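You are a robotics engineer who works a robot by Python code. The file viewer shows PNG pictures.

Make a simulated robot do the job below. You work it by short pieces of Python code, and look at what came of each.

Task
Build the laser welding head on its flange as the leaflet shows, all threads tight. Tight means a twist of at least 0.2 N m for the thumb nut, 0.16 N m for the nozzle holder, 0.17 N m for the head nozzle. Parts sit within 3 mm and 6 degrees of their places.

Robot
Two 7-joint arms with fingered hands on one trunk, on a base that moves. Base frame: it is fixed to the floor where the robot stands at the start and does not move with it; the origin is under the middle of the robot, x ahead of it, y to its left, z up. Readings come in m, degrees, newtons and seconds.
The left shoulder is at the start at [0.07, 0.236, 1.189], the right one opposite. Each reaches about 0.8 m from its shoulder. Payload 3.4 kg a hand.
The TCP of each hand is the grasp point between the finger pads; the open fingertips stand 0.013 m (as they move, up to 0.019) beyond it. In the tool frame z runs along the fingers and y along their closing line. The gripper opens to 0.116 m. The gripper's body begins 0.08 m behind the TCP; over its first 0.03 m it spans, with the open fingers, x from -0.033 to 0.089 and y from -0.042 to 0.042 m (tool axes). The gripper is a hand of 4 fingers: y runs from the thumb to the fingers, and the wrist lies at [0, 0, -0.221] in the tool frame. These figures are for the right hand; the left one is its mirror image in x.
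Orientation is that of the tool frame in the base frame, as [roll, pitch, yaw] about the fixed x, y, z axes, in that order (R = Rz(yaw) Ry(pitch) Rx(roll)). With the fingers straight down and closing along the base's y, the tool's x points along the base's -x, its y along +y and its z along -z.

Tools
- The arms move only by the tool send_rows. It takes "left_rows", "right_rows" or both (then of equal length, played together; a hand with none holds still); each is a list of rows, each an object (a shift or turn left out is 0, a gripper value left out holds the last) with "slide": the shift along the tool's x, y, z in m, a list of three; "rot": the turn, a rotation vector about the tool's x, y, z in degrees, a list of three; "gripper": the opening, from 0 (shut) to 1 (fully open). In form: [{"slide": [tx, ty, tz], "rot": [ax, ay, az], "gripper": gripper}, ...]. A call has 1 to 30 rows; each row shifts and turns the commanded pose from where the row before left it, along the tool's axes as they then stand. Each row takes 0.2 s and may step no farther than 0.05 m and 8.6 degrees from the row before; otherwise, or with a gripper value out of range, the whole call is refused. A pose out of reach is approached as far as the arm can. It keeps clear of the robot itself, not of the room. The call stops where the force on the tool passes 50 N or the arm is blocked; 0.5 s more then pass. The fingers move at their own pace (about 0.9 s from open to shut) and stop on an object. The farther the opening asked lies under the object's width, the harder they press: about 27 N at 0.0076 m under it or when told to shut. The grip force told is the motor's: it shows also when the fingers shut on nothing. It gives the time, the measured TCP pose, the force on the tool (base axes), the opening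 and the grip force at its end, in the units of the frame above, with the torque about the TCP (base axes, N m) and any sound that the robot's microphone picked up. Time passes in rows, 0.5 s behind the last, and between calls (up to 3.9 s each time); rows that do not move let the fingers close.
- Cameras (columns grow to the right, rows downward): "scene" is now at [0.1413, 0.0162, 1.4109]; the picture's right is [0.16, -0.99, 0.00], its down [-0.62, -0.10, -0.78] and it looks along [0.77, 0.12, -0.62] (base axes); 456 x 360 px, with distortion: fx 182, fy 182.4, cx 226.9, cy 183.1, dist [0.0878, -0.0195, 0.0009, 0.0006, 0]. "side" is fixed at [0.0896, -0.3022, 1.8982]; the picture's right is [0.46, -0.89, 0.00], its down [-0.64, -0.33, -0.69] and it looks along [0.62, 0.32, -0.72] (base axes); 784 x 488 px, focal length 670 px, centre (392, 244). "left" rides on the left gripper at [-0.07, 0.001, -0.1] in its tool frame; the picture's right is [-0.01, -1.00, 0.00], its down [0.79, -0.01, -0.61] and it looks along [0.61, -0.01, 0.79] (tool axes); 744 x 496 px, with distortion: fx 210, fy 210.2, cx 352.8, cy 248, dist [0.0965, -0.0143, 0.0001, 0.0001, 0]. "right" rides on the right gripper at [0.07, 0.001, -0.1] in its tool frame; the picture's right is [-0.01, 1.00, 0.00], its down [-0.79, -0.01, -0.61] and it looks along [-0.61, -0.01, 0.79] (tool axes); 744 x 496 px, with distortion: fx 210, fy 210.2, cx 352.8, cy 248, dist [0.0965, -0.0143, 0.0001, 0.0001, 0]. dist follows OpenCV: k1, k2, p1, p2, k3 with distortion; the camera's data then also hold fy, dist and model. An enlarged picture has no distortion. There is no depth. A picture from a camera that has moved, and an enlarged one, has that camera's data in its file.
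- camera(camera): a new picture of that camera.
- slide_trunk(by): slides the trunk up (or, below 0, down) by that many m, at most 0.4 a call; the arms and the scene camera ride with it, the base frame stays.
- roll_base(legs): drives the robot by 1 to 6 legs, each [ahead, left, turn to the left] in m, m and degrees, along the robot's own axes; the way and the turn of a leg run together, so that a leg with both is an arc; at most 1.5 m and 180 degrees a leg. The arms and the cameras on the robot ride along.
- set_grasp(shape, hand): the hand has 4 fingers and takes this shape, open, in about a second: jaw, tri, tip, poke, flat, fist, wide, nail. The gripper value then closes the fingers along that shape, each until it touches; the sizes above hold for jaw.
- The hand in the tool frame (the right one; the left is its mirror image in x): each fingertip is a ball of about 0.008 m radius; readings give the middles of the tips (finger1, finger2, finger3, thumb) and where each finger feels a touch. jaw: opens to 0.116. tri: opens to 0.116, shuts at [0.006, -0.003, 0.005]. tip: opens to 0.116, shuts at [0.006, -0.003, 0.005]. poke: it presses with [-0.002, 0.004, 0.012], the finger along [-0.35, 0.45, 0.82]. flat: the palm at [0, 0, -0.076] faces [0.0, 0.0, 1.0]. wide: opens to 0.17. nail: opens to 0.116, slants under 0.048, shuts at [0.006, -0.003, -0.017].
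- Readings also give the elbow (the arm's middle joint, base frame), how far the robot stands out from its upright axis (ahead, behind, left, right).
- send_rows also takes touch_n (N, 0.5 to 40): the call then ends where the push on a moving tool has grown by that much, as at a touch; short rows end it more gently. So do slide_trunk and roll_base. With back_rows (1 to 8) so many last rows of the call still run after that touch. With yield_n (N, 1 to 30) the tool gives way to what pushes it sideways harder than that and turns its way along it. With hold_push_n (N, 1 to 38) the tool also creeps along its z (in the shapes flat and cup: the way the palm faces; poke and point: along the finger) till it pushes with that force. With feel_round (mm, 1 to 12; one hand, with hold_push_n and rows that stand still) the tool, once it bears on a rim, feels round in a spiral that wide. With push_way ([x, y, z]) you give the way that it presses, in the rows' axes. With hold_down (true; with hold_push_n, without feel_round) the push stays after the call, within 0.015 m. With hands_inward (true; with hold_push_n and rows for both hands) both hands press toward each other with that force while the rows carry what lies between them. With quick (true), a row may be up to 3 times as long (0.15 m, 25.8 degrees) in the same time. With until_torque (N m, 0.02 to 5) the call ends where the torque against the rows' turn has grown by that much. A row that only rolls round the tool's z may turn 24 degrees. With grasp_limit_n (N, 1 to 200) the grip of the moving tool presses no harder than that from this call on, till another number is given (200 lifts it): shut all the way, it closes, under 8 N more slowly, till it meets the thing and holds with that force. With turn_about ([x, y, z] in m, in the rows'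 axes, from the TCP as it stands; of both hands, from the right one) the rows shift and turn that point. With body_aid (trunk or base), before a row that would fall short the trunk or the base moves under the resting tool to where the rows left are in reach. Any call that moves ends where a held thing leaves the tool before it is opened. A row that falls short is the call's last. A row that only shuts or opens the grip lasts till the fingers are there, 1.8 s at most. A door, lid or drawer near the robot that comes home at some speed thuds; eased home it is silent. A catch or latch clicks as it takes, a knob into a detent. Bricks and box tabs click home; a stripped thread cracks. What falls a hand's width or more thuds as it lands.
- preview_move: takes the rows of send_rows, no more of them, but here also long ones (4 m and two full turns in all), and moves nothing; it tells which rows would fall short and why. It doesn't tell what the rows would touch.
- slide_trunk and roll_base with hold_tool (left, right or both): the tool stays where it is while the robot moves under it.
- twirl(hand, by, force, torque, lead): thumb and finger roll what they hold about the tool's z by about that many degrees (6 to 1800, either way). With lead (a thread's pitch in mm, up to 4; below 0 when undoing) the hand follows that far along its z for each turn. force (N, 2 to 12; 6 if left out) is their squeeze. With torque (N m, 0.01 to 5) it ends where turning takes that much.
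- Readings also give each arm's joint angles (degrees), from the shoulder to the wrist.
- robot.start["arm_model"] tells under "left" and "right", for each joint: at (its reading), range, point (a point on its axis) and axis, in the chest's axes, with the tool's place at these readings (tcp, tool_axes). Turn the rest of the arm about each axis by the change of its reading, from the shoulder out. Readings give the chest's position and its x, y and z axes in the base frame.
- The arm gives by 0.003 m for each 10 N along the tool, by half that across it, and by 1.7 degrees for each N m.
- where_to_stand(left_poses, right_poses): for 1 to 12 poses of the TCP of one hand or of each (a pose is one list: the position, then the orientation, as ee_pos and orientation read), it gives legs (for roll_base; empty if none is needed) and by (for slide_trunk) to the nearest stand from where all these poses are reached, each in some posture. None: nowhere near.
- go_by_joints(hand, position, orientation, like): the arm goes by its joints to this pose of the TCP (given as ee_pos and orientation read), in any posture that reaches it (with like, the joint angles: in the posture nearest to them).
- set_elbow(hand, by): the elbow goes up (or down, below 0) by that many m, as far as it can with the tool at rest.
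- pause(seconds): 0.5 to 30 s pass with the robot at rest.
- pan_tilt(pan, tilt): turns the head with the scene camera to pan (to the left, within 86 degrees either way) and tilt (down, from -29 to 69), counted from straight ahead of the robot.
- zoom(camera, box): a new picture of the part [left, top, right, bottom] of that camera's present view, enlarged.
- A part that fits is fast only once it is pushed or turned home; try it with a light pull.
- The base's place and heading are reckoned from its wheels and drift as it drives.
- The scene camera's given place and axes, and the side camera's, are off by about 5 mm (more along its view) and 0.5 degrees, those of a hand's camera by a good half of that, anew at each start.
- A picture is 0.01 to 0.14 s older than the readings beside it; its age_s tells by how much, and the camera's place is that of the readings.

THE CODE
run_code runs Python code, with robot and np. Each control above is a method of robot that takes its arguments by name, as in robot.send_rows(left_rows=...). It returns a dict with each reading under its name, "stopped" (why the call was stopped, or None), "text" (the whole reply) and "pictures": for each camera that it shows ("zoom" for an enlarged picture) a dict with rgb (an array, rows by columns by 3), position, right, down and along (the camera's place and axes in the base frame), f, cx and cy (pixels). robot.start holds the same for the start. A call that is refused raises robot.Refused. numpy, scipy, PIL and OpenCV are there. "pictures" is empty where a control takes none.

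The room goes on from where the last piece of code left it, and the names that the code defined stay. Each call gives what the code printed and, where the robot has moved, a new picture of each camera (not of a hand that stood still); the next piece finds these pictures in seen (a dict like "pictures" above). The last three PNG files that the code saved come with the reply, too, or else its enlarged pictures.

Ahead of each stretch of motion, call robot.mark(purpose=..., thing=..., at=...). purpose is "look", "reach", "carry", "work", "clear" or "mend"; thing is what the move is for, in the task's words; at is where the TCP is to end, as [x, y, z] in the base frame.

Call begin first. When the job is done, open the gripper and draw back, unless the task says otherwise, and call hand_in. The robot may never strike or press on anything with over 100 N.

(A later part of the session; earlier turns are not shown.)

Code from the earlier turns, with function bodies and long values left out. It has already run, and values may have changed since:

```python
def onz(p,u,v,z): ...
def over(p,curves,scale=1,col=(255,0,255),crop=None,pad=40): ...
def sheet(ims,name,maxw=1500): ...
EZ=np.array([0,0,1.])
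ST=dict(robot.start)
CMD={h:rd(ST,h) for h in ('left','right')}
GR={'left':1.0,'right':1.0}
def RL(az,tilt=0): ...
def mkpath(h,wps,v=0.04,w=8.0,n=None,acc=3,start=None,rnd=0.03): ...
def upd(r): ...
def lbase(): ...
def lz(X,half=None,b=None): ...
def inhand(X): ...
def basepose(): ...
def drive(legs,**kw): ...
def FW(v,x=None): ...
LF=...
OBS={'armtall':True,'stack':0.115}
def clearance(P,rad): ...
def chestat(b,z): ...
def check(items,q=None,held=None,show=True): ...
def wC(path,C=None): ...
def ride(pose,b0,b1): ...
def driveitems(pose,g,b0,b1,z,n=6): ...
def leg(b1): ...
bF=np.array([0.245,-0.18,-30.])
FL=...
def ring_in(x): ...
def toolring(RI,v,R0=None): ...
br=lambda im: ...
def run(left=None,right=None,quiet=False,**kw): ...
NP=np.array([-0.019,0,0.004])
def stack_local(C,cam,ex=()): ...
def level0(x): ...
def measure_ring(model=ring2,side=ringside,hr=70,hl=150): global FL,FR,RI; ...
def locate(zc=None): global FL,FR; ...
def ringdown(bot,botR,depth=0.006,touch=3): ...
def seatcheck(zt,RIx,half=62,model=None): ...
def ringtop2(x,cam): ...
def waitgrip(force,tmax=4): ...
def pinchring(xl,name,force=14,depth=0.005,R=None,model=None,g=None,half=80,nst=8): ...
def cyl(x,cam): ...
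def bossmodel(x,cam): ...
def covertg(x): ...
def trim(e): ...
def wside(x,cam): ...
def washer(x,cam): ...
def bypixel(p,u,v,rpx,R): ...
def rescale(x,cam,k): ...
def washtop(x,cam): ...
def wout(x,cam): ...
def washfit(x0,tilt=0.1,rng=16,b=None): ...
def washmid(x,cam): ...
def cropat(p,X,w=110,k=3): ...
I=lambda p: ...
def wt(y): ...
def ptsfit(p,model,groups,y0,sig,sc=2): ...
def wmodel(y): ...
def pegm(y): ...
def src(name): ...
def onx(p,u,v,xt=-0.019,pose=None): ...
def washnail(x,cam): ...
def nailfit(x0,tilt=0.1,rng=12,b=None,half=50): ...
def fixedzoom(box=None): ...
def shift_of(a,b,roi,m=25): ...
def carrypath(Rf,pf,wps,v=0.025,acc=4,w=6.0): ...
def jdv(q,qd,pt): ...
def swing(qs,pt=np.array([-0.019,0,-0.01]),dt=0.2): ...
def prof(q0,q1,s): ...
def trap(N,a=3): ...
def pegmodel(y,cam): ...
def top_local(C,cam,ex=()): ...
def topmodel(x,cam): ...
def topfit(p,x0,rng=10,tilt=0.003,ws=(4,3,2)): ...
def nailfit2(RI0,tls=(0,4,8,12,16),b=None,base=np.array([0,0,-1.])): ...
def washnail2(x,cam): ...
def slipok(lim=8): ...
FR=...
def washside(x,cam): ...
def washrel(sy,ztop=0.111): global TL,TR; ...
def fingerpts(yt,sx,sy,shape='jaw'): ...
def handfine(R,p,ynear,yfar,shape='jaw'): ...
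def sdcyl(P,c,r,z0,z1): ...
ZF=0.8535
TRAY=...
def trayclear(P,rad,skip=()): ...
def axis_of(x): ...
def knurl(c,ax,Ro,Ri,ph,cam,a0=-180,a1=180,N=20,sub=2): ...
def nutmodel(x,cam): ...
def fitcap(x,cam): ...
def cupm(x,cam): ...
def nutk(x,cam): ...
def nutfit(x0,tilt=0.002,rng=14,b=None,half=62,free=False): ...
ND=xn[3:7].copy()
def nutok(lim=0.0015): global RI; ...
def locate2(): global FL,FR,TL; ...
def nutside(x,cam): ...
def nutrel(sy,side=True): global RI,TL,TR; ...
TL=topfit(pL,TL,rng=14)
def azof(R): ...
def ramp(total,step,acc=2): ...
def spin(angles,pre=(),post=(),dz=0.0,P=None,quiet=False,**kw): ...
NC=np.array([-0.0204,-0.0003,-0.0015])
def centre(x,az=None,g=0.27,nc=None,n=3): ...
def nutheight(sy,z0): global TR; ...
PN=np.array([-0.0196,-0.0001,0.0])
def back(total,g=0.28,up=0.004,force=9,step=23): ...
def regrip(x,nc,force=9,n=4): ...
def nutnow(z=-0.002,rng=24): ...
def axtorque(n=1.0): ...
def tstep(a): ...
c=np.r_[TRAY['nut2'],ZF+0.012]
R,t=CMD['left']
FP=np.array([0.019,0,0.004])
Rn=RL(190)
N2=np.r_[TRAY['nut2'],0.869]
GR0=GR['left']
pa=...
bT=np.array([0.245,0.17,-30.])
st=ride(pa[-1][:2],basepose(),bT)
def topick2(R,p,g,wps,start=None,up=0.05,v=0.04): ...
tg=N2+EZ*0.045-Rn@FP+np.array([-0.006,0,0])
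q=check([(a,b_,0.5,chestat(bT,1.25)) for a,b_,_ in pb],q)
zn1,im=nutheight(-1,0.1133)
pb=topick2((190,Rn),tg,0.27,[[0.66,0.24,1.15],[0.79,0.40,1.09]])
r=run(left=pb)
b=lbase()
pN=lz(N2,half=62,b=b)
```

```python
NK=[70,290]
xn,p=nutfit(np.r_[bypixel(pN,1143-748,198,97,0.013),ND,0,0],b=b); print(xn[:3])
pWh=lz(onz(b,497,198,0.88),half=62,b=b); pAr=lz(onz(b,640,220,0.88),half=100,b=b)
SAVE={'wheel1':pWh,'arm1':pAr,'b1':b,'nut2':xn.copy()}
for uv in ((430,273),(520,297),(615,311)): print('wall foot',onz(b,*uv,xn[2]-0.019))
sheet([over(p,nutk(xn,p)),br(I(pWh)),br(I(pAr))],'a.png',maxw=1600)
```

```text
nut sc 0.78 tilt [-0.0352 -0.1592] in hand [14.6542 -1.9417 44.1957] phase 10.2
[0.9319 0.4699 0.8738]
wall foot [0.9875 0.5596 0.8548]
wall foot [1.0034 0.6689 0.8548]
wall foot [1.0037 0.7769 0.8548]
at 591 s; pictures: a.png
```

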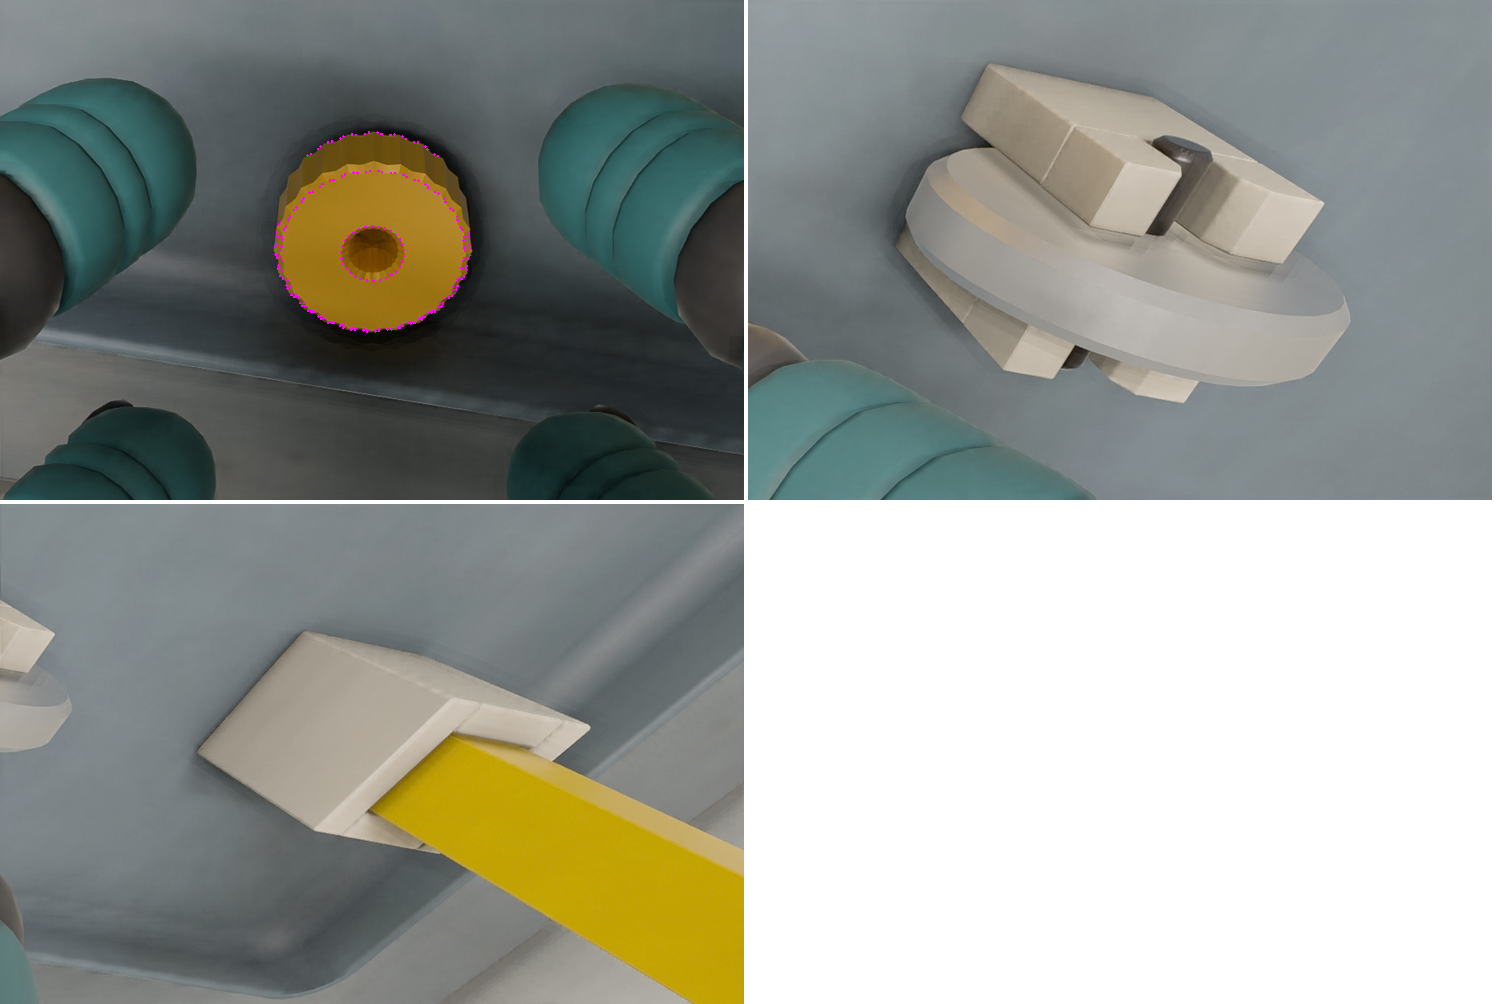

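```python
trim([-0.5,0.3]); NF=np.array([0.0178,-0.0002,-0.0018])
tg=xn[:3]-Rn@NF
r=run(left=mkpath('left',[(Rn,tg+EZ*0.02),(Rn,tg)],v=0.008,rnd=0.008,acc=2),quiet=True); print(r['left_force'],r.get('left_touch'))
xn,p=nutfit(xn); ims=[over(p,nutk(xn,p))]
e=inhand(xn[:3])-NF
if np.abs(e).max()<0.003 and not r.get('left_touch') and not r['stopped']:
    R,t=CMD['left']; t2=t+R@e*0.8
    r=run(left=[(R,t2,0.24)]+[(R,t2,0.0)]*7,grasp_limit_n=14); print(r['left_fingertips'],r.get('left_touch'))
    NK=[130,230]; xn,p=nutfit(xn,tilt=0.05); ims.append(over(p,nutk(xn,p)))
sheet(ims,'a.png',maxw=1600)
```

```text
[0.0, 0.9, 0.1] None
  nut sc 0.87 tilt [-0.1067 -0.3001] in hand [16.782   0.2552 -2.8897] phase 10.4
t 599.0 stopped None
  left [0.9131 0.4657 0.8703] err [-0.5 -0.4 -2.6] [-0.31  0.05 -0.2 ] F [-1.0, -0.1, -0.4] T [0.0, 0.04, 0.01] gap 0.0056 13.9 
   q [73.4, 71.8, -99.2, 58.0, -80.5, 66.0, 113.8] elb [0.6335, 0.5044, 1.2121] chest z 1.2488
  > left joints allow a turn about the tool's z of: [280.0, -50.0]
[[-0.0188, 0.0064, 0.004], [0.0191, 0.018, 0.0039], [0.0196, -0.0181, 0.0038], [-0.0189, -0.0034, 0.0042]] [None, [0.0189, 0.0117, 0.0043], [0.0188, -0.0132, 0.0042], None]
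  nut sc 0.85 tilt [-0.9505 -0.7549] in hand [17.4478  0.0116 -2.3915] phase 9.9
at 599 s; pictures: scene, left, side, a.png
```

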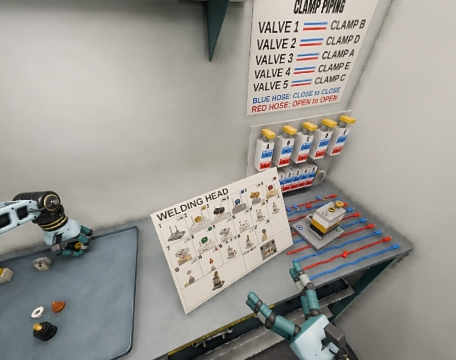

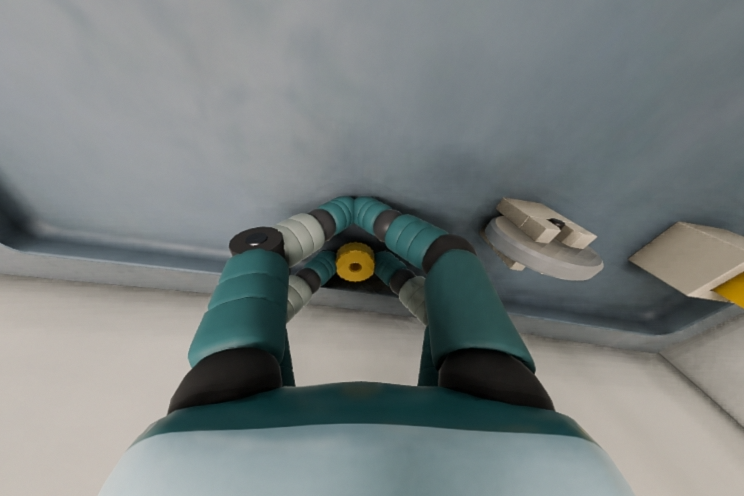

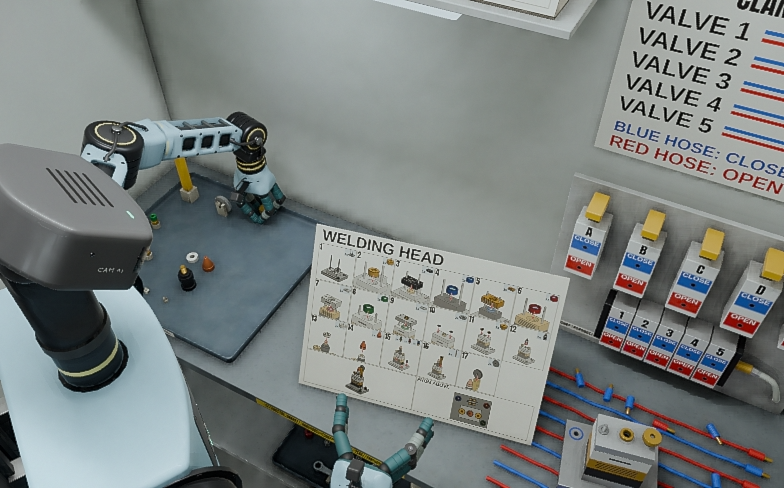

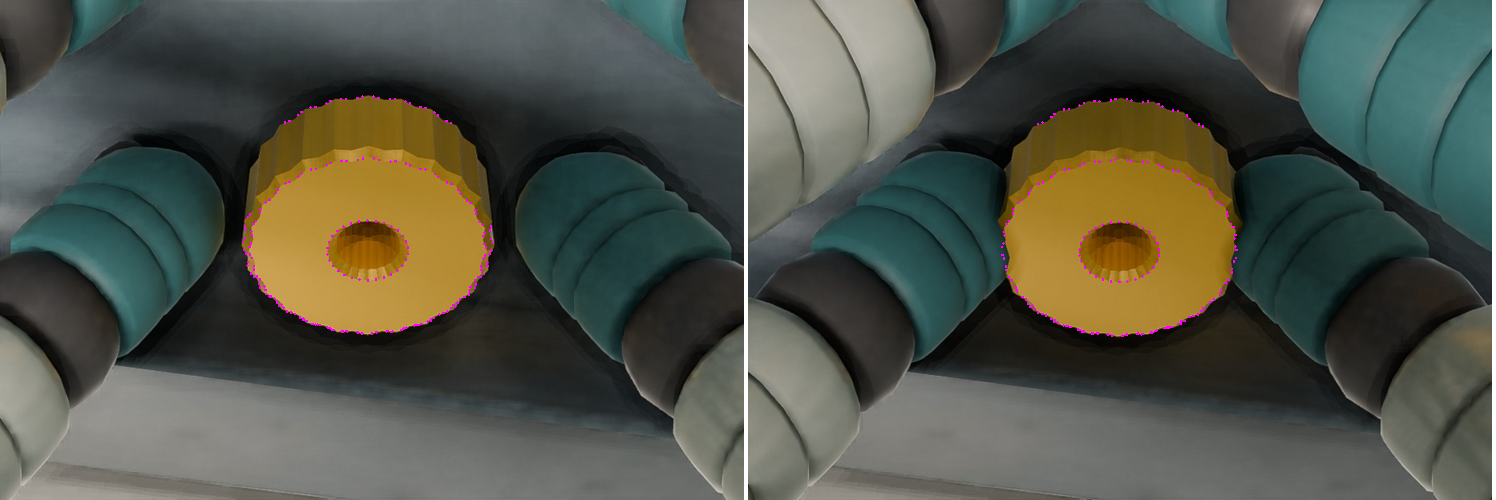

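```python
b=lbase(); SAVE['wheel2']=lz(onz(b,545,238,0.885),half=75,b=b); SAVE['arm2']=lz(onz(b,685,262,0.875),half=70,b=b); SAVE['b2']=b
RI=ring_in(xn); print(LF)
for nm,P_ in (('far',FP),('near',NP)):
    o=[]
    for az in range(160,-170,-20):
        R=RL(az); tt=FW([0,0.033,0.113])-R@P_
        o.append((az,round(float(clearance(*handfine(R,tt,[0.024],[0.024]))['leaflet'])*1000)))
    print(nm,o)
Rw,tw=toolring(RI,[0,0.033,0.111+0.017+0.045],RL(155))
R,t=CMD['left']
pc=carrypath(Rw,tw+np.array([-0.03,-0.02,0.0]),[t+EZ*0.05+[-0.005,0,0],[0.76,0.40,1.07],[0.63,0.27,1.12],[0.61,0.1,1.10]],v=0.024,acc=3); print(len(pc))
q=check([(a,b_,0.3,c) for a,b_,_,c in wC(pc)]); q=check(driveitems(pc[-1][:2],0.3,basepose(),bF,1.25),q)
```

```text
{'TL': array([0.746, 0.185, 1.114]), 'BL': array([0.601, 0.16 , 0.853]), 'BR': array([ 0.672, -0.259,  0.853]), 'TR': array([ 0.818, -0.232,  1.114])}
far [(160, 81), (140, 78), (120, 70), (100, 67), (80, 75), (60, 71), (40, 65), (20, 74), (0, 67), (-20, 71), (-40, 78), (-60, 83), (-80, 96), (-100, 110), (-120, 117), (-140, 110), (-160, 102)]
near [(160, 71), (140, 78), (120, 83), (100, 96), (80, 110), (60, 101), (40, 99), (20, 102), (0, 92), (-20, 81), (-40, 78), (-60, 70), (-80, 67), (-100, 75), (-120, 82), (-140, 75), (-160, 74)]
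35
n 35 ik err 0.1 dq 19 qmin [  74.   20. -120.   58.  -90.   67.  114.] qmax [135. 102. -77. 141. -62. 103. 172.] end [ 120.   20. -117.  101.  -63.   71.  165.] 
   {'hand-wallB': (0.015, 0), 'hand-bench': (0.014, 0), 'arm-wallB': (0.032, 0)}
n 6 ik err 0.0 dq 1 qmin [ 119.   19. -117.  100.  -63.   71.  165.] qmax [ 119.   19. -117.  100.  -63.   71.  165.] end [ 119.   19. -117.  100.  -63.   71.  165.] 
   {'hand-stack': (0.044, 5)}
at 599 s; pictures: 997_zoom.png, 998_zoom.png
```

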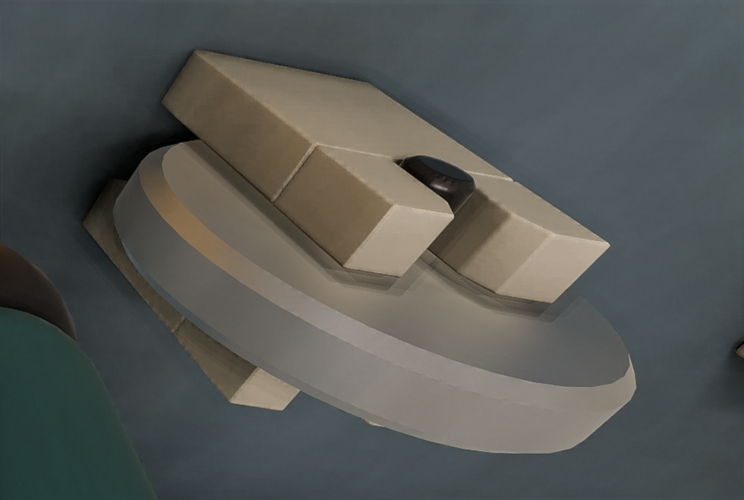

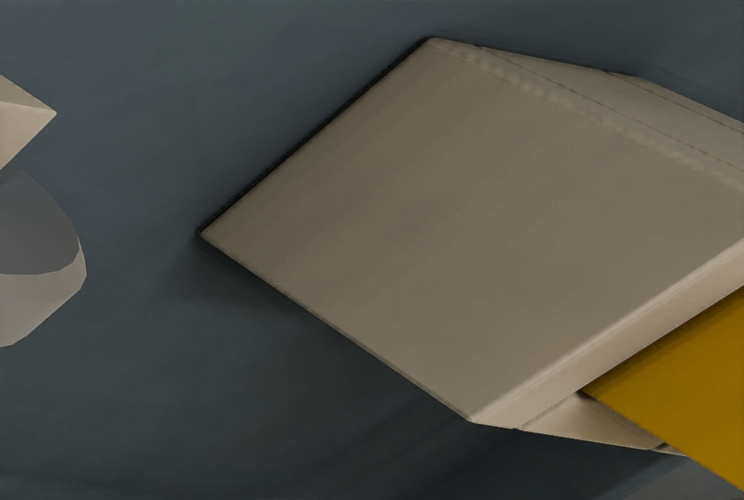

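```python
import inspect
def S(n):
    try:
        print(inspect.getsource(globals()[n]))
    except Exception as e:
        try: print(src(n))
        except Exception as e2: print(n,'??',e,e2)
for n in ['carrypath','mkpath','run','report','upd','trim','check','wC','RL','azof','drive','leg','locate2','toolring','nutok','nutnow','centre','regrip','ramp','spin','back','tstep','axtorque','nutrel','nutheight','nutside','nutfit','nutk']:
    S(n)
print(PN,NC,NF,RI,CMD,GR)
```

```text
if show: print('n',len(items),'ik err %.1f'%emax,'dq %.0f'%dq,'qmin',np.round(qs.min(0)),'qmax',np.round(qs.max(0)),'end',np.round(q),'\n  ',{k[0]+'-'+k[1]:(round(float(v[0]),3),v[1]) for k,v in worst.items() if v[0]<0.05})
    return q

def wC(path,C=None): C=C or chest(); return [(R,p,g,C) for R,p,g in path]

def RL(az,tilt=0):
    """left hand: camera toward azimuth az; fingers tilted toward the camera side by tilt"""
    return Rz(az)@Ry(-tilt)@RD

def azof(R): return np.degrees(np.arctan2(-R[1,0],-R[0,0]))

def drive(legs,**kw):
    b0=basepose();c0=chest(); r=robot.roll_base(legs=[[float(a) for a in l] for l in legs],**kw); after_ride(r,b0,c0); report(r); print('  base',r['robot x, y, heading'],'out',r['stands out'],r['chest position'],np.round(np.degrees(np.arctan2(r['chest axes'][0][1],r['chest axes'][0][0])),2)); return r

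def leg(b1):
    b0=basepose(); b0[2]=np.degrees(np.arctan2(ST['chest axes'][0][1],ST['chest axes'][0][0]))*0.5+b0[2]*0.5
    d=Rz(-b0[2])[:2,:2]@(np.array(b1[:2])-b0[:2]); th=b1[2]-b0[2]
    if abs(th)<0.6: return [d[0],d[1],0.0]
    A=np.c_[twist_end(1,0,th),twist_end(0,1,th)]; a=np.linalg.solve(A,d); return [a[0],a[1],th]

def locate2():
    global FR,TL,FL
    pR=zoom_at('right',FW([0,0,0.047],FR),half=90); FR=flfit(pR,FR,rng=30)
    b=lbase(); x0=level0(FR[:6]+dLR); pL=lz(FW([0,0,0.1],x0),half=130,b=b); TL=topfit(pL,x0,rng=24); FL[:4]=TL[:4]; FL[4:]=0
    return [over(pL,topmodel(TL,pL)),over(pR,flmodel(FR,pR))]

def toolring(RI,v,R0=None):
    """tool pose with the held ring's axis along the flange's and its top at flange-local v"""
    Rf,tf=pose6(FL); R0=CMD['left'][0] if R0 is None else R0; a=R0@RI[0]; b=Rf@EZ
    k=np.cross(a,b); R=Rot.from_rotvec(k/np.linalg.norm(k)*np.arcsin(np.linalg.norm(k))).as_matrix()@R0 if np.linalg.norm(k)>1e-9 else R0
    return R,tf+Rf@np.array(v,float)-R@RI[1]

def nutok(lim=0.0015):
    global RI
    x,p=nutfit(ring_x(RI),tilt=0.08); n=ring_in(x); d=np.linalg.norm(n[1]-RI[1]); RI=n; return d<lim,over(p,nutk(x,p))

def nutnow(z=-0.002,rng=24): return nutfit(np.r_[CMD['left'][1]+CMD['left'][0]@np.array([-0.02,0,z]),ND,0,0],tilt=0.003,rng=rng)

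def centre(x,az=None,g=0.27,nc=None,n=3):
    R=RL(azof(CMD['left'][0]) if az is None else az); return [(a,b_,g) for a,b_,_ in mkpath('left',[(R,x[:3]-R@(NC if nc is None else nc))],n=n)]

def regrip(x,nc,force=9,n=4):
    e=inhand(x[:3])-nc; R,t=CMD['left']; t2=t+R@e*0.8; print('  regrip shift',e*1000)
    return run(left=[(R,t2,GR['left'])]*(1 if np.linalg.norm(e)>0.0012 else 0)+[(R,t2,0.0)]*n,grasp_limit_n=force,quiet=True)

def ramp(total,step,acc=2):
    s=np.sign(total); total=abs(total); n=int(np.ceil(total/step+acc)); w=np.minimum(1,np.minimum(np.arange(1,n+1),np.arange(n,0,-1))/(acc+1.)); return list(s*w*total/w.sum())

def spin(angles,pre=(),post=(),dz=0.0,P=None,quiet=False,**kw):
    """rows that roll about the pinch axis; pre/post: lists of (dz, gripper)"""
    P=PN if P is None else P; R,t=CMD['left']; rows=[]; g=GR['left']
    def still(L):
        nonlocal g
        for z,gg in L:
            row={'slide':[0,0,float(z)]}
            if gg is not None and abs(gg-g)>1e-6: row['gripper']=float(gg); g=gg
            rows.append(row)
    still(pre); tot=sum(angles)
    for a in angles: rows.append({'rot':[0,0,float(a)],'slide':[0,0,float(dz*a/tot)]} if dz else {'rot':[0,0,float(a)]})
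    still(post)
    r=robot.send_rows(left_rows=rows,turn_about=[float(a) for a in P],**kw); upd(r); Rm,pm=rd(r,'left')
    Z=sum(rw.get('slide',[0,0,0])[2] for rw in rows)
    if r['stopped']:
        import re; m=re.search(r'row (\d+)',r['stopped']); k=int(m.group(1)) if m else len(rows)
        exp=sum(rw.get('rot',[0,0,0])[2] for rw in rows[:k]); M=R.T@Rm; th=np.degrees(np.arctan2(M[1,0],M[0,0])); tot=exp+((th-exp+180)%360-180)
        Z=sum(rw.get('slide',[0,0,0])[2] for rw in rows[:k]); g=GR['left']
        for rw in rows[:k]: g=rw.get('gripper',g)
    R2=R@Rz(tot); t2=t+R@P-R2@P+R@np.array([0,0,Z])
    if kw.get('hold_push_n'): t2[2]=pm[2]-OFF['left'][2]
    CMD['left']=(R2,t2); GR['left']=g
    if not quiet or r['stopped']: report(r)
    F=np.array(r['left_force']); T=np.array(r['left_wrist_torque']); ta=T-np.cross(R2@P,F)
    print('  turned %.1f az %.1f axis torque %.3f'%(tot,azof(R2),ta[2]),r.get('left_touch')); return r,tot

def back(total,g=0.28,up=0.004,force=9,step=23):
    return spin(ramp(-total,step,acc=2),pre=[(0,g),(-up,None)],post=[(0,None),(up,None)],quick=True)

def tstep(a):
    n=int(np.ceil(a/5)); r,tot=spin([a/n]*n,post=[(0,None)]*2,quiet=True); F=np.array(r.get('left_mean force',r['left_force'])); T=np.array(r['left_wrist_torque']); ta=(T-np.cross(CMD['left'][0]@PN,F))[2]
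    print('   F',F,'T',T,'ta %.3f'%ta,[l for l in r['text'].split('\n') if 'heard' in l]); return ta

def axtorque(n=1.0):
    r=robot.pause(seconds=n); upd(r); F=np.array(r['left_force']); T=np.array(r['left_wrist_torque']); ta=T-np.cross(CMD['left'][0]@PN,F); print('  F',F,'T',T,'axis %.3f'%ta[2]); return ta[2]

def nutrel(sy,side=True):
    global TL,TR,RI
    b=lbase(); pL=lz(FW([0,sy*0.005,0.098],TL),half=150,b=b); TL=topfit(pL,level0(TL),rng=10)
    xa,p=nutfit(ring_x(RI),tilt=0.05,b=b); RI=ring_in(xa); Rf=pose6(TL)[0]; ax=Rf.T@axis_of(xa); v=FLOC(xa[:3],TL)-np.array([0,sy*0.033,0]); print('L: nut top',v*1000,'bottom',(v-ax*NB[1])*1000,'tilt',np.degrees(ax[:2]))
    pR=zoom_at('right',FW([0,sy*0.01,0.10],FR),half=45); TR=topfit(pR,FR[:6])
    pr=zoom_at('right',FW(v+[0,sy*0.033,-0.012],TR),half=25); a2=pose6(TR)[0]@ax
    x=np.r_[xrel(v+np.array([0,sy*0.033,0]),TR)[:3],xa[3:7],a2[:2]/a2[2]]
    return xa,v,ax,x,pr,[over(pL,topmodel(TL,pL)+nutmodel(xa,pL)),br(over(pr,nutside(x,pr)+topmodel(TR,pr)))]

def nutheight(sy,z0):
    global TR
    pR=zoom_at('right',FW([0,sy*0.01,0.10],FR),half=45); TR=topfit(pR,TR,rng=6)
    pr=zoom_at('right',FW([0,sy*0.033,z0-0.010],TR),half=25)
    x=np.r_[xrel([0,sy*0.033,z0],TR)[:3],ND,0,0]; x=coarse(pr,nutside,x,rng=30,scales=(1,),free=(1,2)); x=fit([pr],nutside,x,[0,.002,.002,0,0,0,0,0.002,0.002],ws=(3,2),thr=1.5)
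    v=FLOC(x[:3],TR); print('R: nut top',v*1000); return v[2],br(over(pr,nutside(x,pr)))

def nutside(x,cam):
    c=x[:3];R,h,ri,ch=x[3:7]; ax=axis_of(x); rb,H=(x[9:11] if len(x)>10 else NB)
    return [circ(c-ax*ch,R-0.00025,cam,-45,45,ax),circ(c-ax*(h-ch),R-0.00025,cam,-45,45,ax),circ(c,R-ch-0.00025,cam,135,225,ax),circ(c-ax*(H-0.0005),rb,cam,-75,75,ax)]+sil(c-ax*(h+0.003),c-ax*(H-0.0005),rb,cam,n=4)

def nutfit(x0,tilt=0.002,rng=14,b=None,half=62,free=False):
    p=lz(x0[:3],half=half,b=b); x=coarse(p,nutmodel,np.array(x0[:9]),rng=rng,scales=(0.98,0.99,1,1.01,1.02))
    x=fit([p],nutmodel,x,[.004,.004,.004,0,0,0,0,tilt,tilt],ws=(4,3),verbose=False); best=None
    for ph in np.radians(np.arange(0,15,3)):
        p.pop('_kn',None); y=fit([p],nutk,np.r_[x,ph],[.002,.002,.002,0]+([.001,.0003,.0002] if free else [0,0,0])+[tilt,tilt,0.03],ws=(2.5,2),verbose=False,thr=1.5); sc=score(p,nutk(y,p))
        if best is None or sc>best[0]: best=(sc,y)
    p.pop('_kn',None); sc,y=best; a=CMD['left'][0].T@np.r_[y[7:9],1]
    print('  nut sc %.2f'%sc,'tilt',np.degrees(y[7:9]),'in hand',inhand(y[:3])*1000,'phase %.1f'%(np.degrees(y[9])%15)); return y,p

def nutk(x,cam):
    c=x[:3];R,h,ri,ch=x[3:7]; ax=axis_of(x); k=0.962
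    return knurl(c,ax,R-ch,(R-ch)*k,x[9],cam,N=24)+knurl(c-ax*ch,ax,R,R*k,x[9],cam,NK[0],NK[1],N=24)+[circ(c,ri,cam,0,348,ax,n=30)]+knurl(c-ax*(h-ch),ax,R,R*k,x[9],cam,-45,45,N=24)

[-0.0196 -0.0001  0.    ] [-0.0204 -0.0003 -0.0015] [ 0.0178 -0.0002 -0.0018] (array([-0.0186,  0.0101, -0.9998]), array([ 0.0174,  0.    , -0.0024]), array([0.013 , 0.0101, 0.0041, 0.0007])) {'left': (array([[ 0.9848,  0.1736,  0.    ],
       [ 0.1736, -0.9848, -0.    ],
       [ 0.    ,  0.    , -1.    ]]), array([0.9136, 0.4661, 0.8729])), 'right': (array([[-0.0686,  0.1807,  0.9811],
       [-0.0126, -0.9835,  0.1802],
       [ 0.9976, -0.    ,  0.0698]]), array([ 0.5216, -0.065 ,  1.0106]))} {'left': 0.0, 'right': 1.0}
at 599 s; pictures: none, as the robot has not moved
```

```python
for n in ['carrypath','mkpath','run','report','upd','trim','check','driveitems','chestat','ride','topick','topick2','leave']:
    S(n)
```

```text
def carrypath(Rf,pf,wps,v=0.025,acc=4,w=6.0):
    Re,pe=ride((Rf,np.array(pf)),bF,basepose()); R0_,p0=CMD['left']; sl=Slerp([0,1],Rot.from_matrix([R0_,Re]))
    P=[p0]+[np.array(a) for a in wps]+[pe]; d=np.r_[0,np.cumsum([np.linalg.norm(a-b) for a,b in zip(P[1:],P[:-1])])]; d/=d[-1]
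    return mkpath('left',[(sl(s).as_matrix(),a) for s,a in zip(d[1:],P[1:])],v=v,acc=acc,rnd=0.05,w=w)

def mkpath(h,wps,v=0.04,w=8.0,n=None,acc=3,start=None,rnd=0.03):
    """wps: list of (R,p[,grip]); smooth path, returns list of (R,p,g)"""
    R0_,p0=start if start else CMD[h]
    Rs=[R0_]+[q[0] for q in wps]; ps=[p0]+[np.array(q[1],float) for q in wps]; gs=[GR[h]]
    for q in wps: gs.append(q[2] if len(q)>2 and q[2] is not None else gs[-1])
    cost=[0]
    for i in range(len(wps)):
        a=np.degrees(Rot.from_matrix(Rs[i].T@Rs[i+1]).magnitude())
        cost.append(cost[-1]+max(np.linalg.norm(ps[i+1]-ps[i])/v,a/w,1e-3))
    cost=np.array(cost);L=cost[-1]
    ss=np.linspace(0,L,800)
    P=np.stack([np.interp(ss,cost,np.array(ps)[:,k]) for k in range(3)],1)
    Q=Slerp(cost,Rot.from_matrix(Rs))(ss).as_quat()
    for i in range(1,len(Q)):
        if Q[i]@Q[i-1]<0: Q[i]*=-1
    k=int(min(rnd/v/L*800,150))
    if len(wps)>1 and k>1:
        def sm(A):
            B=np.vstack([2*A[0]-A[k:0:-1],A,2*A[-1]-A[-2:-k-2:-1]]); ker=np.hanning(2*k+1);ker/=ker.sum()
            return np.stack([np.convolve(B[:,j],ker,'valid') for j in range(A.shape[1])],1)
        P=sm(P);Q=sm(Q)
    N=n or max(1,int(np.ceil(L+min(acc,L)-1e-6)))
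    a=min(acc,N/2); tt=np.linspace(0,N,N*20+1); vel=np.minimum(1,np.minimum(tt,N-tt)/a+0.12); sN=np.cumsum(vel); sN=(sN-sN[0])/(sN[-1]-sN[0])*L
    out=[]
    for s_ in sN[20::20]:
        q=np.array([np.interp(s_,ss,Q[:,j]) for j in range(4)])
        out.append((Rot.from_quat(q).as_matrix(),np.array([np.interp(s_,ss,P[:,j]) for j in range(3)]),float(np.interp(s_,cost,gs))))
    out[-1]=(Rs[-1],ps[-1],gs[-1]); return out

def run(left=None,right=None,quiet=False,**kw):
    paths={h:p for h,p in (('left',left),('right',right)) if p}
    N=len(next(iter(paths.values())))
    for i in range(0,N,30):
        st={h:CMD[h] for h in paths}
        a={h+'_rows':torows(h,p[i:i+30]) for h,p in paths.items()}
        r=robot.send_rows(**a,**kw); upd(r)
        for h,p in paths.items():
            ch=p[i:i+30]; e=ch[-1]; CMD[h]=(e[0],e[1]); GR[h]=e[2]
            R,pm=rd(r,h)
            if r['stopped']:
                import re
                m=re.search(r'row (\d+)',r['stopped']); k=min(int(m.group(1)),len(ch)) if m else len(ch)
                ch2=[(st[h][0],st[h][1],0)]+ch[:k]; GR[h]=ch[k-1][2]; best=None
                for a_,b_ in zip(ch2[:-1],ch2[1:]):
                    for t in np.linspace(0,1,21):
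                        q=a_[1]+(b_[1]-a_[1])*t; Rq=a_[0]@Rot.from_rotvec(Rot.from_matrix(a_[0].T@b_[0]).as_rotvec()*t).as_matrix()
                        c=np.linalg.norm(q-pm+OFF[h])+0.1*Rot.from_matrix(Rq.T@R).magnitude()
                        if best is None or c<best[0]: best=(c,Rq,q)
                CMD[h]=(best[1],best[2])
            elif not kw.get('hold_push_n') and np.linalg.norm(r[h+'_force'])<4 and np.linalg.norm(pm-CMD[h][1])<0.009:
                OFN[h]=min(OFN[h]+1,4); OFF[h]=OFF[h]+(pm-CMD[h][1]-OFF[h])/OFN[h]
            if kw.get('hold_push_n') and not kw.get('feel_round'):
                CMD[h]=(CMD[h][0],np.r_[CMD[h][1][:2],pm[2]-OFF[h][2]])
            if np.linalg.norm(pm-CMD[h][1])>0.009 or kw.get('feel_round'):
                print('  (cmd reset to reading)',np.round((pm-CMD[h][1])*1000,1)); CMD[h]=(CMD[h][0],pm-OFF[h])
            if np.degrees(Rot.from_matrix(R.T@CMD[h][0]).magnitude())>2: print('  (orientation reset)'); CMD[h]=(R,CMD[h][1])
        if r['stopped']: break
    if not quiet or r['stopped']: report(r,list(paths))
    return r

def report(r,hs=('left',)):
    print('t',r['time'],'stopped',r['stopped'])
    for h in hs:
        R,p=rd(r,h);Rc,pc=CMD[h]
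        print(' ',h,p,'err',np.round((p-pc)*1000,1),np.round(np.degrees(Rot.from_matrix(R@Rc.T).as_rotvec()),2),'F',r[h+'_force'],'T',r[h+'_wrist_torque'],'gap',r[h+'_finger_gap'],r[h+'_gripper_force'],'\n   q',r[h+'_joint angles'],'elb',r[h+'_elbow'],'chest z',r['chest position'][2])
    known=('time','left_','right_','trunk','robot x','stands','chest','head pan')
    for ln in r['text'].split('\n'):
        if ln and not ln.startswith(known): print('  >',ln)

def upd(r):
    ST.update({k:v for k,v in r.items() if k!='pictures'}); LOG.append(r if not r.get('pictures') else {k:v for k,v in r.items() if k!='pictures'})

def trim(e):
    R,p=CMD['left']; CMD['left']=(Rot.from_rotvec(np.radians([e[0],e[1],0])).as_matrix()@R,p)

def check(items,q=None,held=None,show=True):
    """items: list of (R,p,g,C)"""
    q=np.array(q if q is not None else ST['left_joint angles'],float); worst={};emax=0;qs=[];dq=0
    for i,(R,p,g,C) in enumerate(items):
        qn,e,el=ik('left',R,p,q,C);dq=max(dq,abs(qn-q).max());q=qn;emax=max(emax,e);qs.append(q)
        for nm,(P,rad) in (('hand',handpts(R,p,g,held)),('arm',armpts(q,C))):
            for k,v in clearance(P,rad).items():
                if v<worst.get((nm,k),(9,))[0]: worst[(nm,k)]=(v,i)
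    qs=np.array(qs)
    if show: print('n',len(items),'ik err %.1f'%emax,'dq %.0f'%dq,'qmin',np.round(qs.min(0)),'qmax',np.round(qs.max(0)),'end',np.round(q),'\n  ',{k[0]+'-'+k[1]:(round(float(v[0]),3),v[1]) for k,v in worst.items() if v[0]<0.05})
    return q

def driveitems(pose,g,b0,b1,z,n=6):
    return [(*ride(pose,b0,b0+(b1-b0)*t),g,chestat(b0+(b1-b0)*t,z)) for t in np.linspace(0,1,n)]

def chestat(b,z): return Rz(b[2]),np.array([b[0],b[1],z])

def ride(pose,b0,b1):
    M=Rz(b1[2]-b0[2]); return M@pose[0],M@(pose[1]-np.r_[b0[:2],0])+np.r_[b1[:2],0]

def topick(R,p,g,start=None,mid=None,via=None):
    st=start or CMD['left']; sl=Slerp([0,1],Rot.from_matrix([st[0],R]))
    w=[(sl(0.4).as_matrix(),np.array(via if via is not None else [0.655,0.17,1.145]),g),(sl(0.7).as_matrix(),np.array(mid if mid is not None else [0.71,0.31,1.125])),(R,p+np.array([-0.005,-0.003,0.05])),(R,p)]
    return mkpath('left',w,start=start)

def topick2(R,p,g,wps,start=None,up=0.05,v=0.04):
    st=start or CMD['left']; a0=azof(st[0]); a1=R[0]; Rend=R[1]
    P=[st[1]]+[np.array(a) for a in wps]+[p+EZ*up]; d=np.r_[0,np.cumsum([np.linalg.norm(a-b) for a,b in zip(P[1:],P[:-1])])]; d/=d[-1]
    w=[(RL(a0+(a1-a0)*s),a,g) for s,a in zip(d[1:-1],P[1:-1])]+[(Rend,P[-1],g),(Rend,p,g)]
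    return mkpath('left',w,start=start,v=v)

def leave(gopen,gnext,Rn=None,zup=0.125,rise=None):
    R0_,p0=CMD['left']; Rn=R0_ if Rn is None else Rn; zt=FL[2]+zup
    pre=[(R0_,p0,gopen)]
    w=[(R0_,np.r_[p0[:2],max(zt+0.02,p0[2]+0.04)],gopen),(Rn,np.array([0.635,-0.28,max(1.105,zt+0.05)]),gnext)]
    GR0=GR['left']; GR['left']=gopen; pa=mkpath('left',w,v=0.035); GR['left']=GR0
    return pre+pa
at 599 s; pictures: none, as the robot has not moved
```

```python
print(ST['left_joint angles'],basepose(),ST['chest position'],FL,OBS)
R0,t0=CMD['left']
for az in (120,135,145):
    Rw,tw=toolring(RI,[0,0.033,0.145],RL(az))
    pc=carrypath(Rw,tw+np.array([-0.02,-0.015,0.0]),[t0+[0,0,0.05],[0.76,0.40,1.07],[0.63,0.27,1.12],[0.61,0.1,1.10]],v=0.024)
    print(az,tw,pc[-1][1],azof(pc[-1][0]))
    q=check(wC(pc))
    q2=check(driveitems(pc[-1][:2],0,basepose(),np.array(bF,float),ST['chest position'][2]),q=q)
```

```text
[73.4, 71.8, -99.2, 58.0, -80.5, 66.0, 113.8] [  0.2435   0.1723 -29.3   ] [0.2442, 0.1694, 1.2488] [ 0.6822 -0.3847  0.8903  0.1914  0.      0.      0.      0.      0.    ] {'armtall': True, 'stack': 0.115}
120 [ 0.6672 -0.3372  1.0332] [0.6477 0.005  1.0332] 120.69461477662888
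n 36 ik err 0.0 dq 7 qmin [ 74.  28. -99.  58. -90.  67. 113.] qmax [ 99. 101. -77. 141. -72. 104. 152.] end [ 90.  28. -89. 101. -89.  91. 133.] 
   {'hand-leaflet': (0.038, 35), 'hand-wallB': (0.014, 1), 'hand-bench': (0.013, 0), 'arm-wallB': (0.031, 0)}
n 6 ik err 0.0 dq 1 qmin [ 90.  27. -89. 100. -89.  91. 133.] qmax [ 90.  27. -89. 100. -89.  91. 133.] end [ 90.  27. -89. 100. -89.  91. 133.] 
   {'hand-leaflet': (0.038, 0), 'hand-stack': (0.016, 5)}
135 [ 0.6635 -0.34    1.0332] [0.6442 0.0022 1.0332] 135.6946147766289
n 36 ik err 0.0 dq 7 qmin [ 74.  28. -99.  58. -90.  67. 113.] qmax [ 99. 102. -77. 141. -72. 103. 164.] end [ 90.  28. -89. 101. -88.  91. 149.] 
   {'hand-leaflet': (0.041, 35), 'hand-wallB': (0.014, 1), 'hand-bench': (0.013, 0), 'arm-wallB': (0.031, 0)}
n 6 ik err 0.0 dq 1 qmin [ 90.  27. -89. 100. -88.  91. 149.] qmax [ 90.  27. -89. 100. -88.  91. 149.] end [ 90.  27. -89. 100. -88.  91. 149.] 
   {'hand-leaflet': (0.041, 0), 'hand-stack': (0.016, 5)}
145 [ 0.6616 -0.3423  1.0332] [ 0.6422 -0.0002  1.0332] 145.6946147766289
n 36 ik err 0.0 dq 7 qmin [ 74.  27. -99.  58. -90.  67. 114.] qmax [ 99. 102. -77. 141. -72. 103. 172.] end [ 90.  27. -89. 101. -88.  91. 159.] 
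   {'hand-leaflet': (0.045, 35), 'hand-wallB': (0.014, 1), 'hand-bench': (0.013, 0), 'arm-wallB': (0.031, 0)}
n 6 ik err 0.0 dq 1 qmin [ 90.  26. -89. 100. -88.  90. 159.] qmax [ 90.  26. -89. 100. -88.  90. 159.] end [ 90.  26. -89. 100. -88.  90. 159.] 
   {'hand-leaflet': (0.045, 0), 'hand-stack': (0.016, 5)}
at 599 s; pictures: none, as the robot has not moved
```

```python
Rw,tw=toolring(RI,[0,0.033,0.145],RL(137))
pc=carrypath(Rw,tw+np.array([-0.02,-0.015,0.0]),[t0+[-0.002,0,0.05],[0.76,0.40,1.07],[0.63,0.27,1.12],[0.61,0.1,1.10]],v=0.024)
print(len(pc),[np.round((p[1]-t0)*1000) for p in pc[:7]])
robot.mark(purpose='carry',thing='second thumb nut',at=[float(a) for a in tw])
r=run(left=pc[:7])
ok,im1=nutok()
print(ok)
ims=[im1]
if ok:
    r=run(left=pc[7:])
    ok,im2=nutok(); ims.append(im2); print(ok)
sheet(ims,'a.png')
```

```text
36 [array([-0., -0.,  6.]), array([-1., -0., 17.]), array([-3., -1., 34.]), array([-10.,  -3.,  53.]), array([-23.,  -9.,  70.]), array([-38., -16.,  85.]), array([-54., -23., 101.])]
t 601.2 stopped None
  left [0.8601 0.4449 0.9714] err [ 0.5  1.5 -2. ] [ 0.13 -0.1  -0.  ] F [-0.4, 0.4, -0.6] T [0.01, 0.02, -0.01] gap 0.0056 13.7 
   q [83.6, 89.0, -92.8, 88.3, -89.8, 80.9, 119.9] elb [0.5792, 0.5639, 1.2415] chest z 1.2488
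  > left joints allow a turn about the tool's z of: [290.0, -50.0]
  nut sc 0.89 tilt [-1.1049 -0.5117] in hand [18.052  -0.0018 -1.6285] phase 0.8
True
t 608.3 stopped None
  left [0.6427 0.0018 1.0299] err [-1.   0.  -3.3] [ 0.02 -0.24 -0.2 ] F [-0.8, -0.7, -0.7] T [0.02, 0.04, 0.0] gap 0.0055 14.4 
   q [89.8, 27.7, -89.3, 102.4, -89.2, 90.7, 151.8] elb [0.6909, 0.3031, 1.2486] chest z 1.2495
  > left joints allow a turn about the tool's z of: [320.0, -20.0]
  nut sc 0.85 tilt [-0.2371  0.432 ] in hand [18.0718 -0.0366 -1.7853] phase 2.7
True
at 608 s; pictures: scene, left, side, a.png
```

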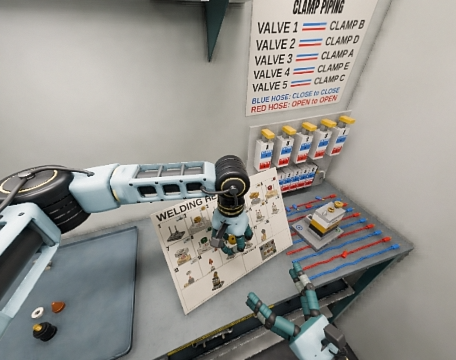

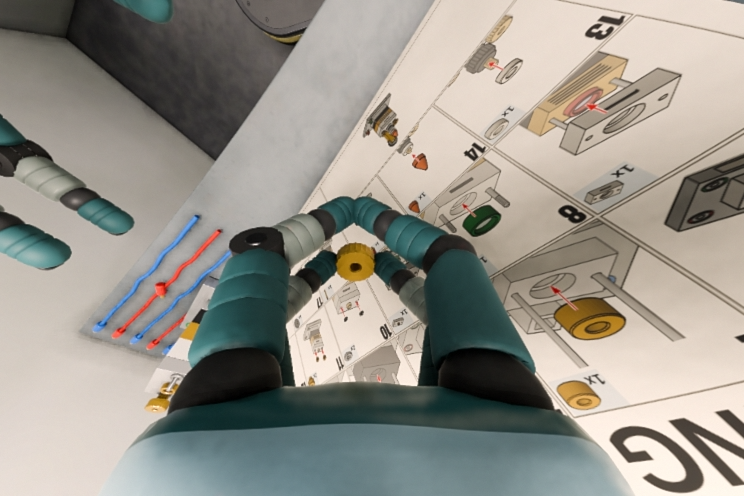

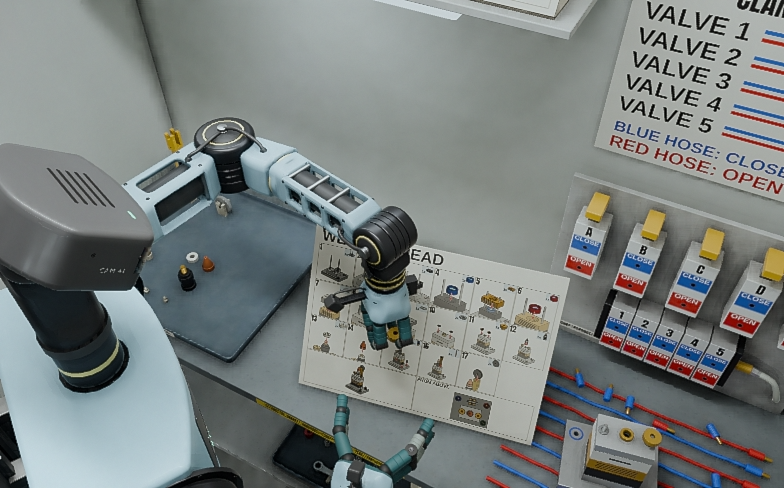

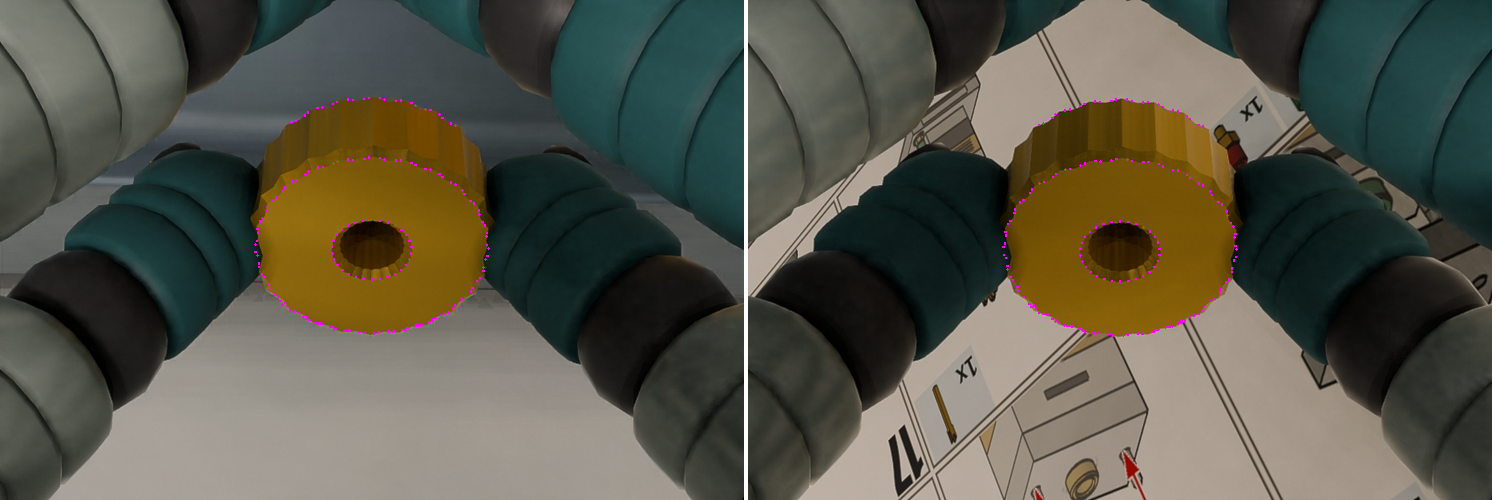

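```python
print(leg(bF))
r=drive([leg(bF)])
ok,im=nutok()
ims=locate2(); print(FL,FR,TL)
sheet(ims+[im],'a.png')
```

```text
[np.float64(0.17574844561673048), np.float64(-0.3053380303523796), np.float64(-0.6395988267748223)]
t 611.0 stopped None
  left [ 0.6431 -0.3567  1.0283] err [0. 0. 0.] [ 0.23 -0.16  0.01] F [0.0, 0.0, -1.1] T [0.04, -0.01, 0.02] gap 0.0055 13.8 
   q [89.7, 27.6, -89.3, 102.3, -89.2, 90.7, 151.7] elb [0.6896, -0.0563, 1.248] chest z 1.2502
  base [0.2409, -0.1895, -29.4] out [0.481, 0.263, 0.393, 0.464] [0.2443, -0.1897, 1.2502] -29.54
  nut sc 0.86 tilt [-0.2478  0.4438] in hand [18.0725 -0.0385 -1.782 ] phase 2.7
  flange [ 680.2048 -383.8403  890.8989] [11.1207  0.0514 -0.199 ] top [ 0.3611 -0.0013] sc 0.76
  fit: inl 53/184 med 0.62 px
  top [ 677.132  -394.9856  897.7493] [10.7722  0.0828 -0.0108]
[ 0.6771 -0.395   0.8977  0.188   0.      0.      0.      0.      0.    ] [ 0.6802 -0.3838  0.8909  0.1941  0.0009 -0.0035  0.0004 -0.     -0.0061] [ 0.6771 -0.395   0.8977  0.188   0.0014 -0.0002]
at 611 s; pictures: scene, right, left, side, a.png
```

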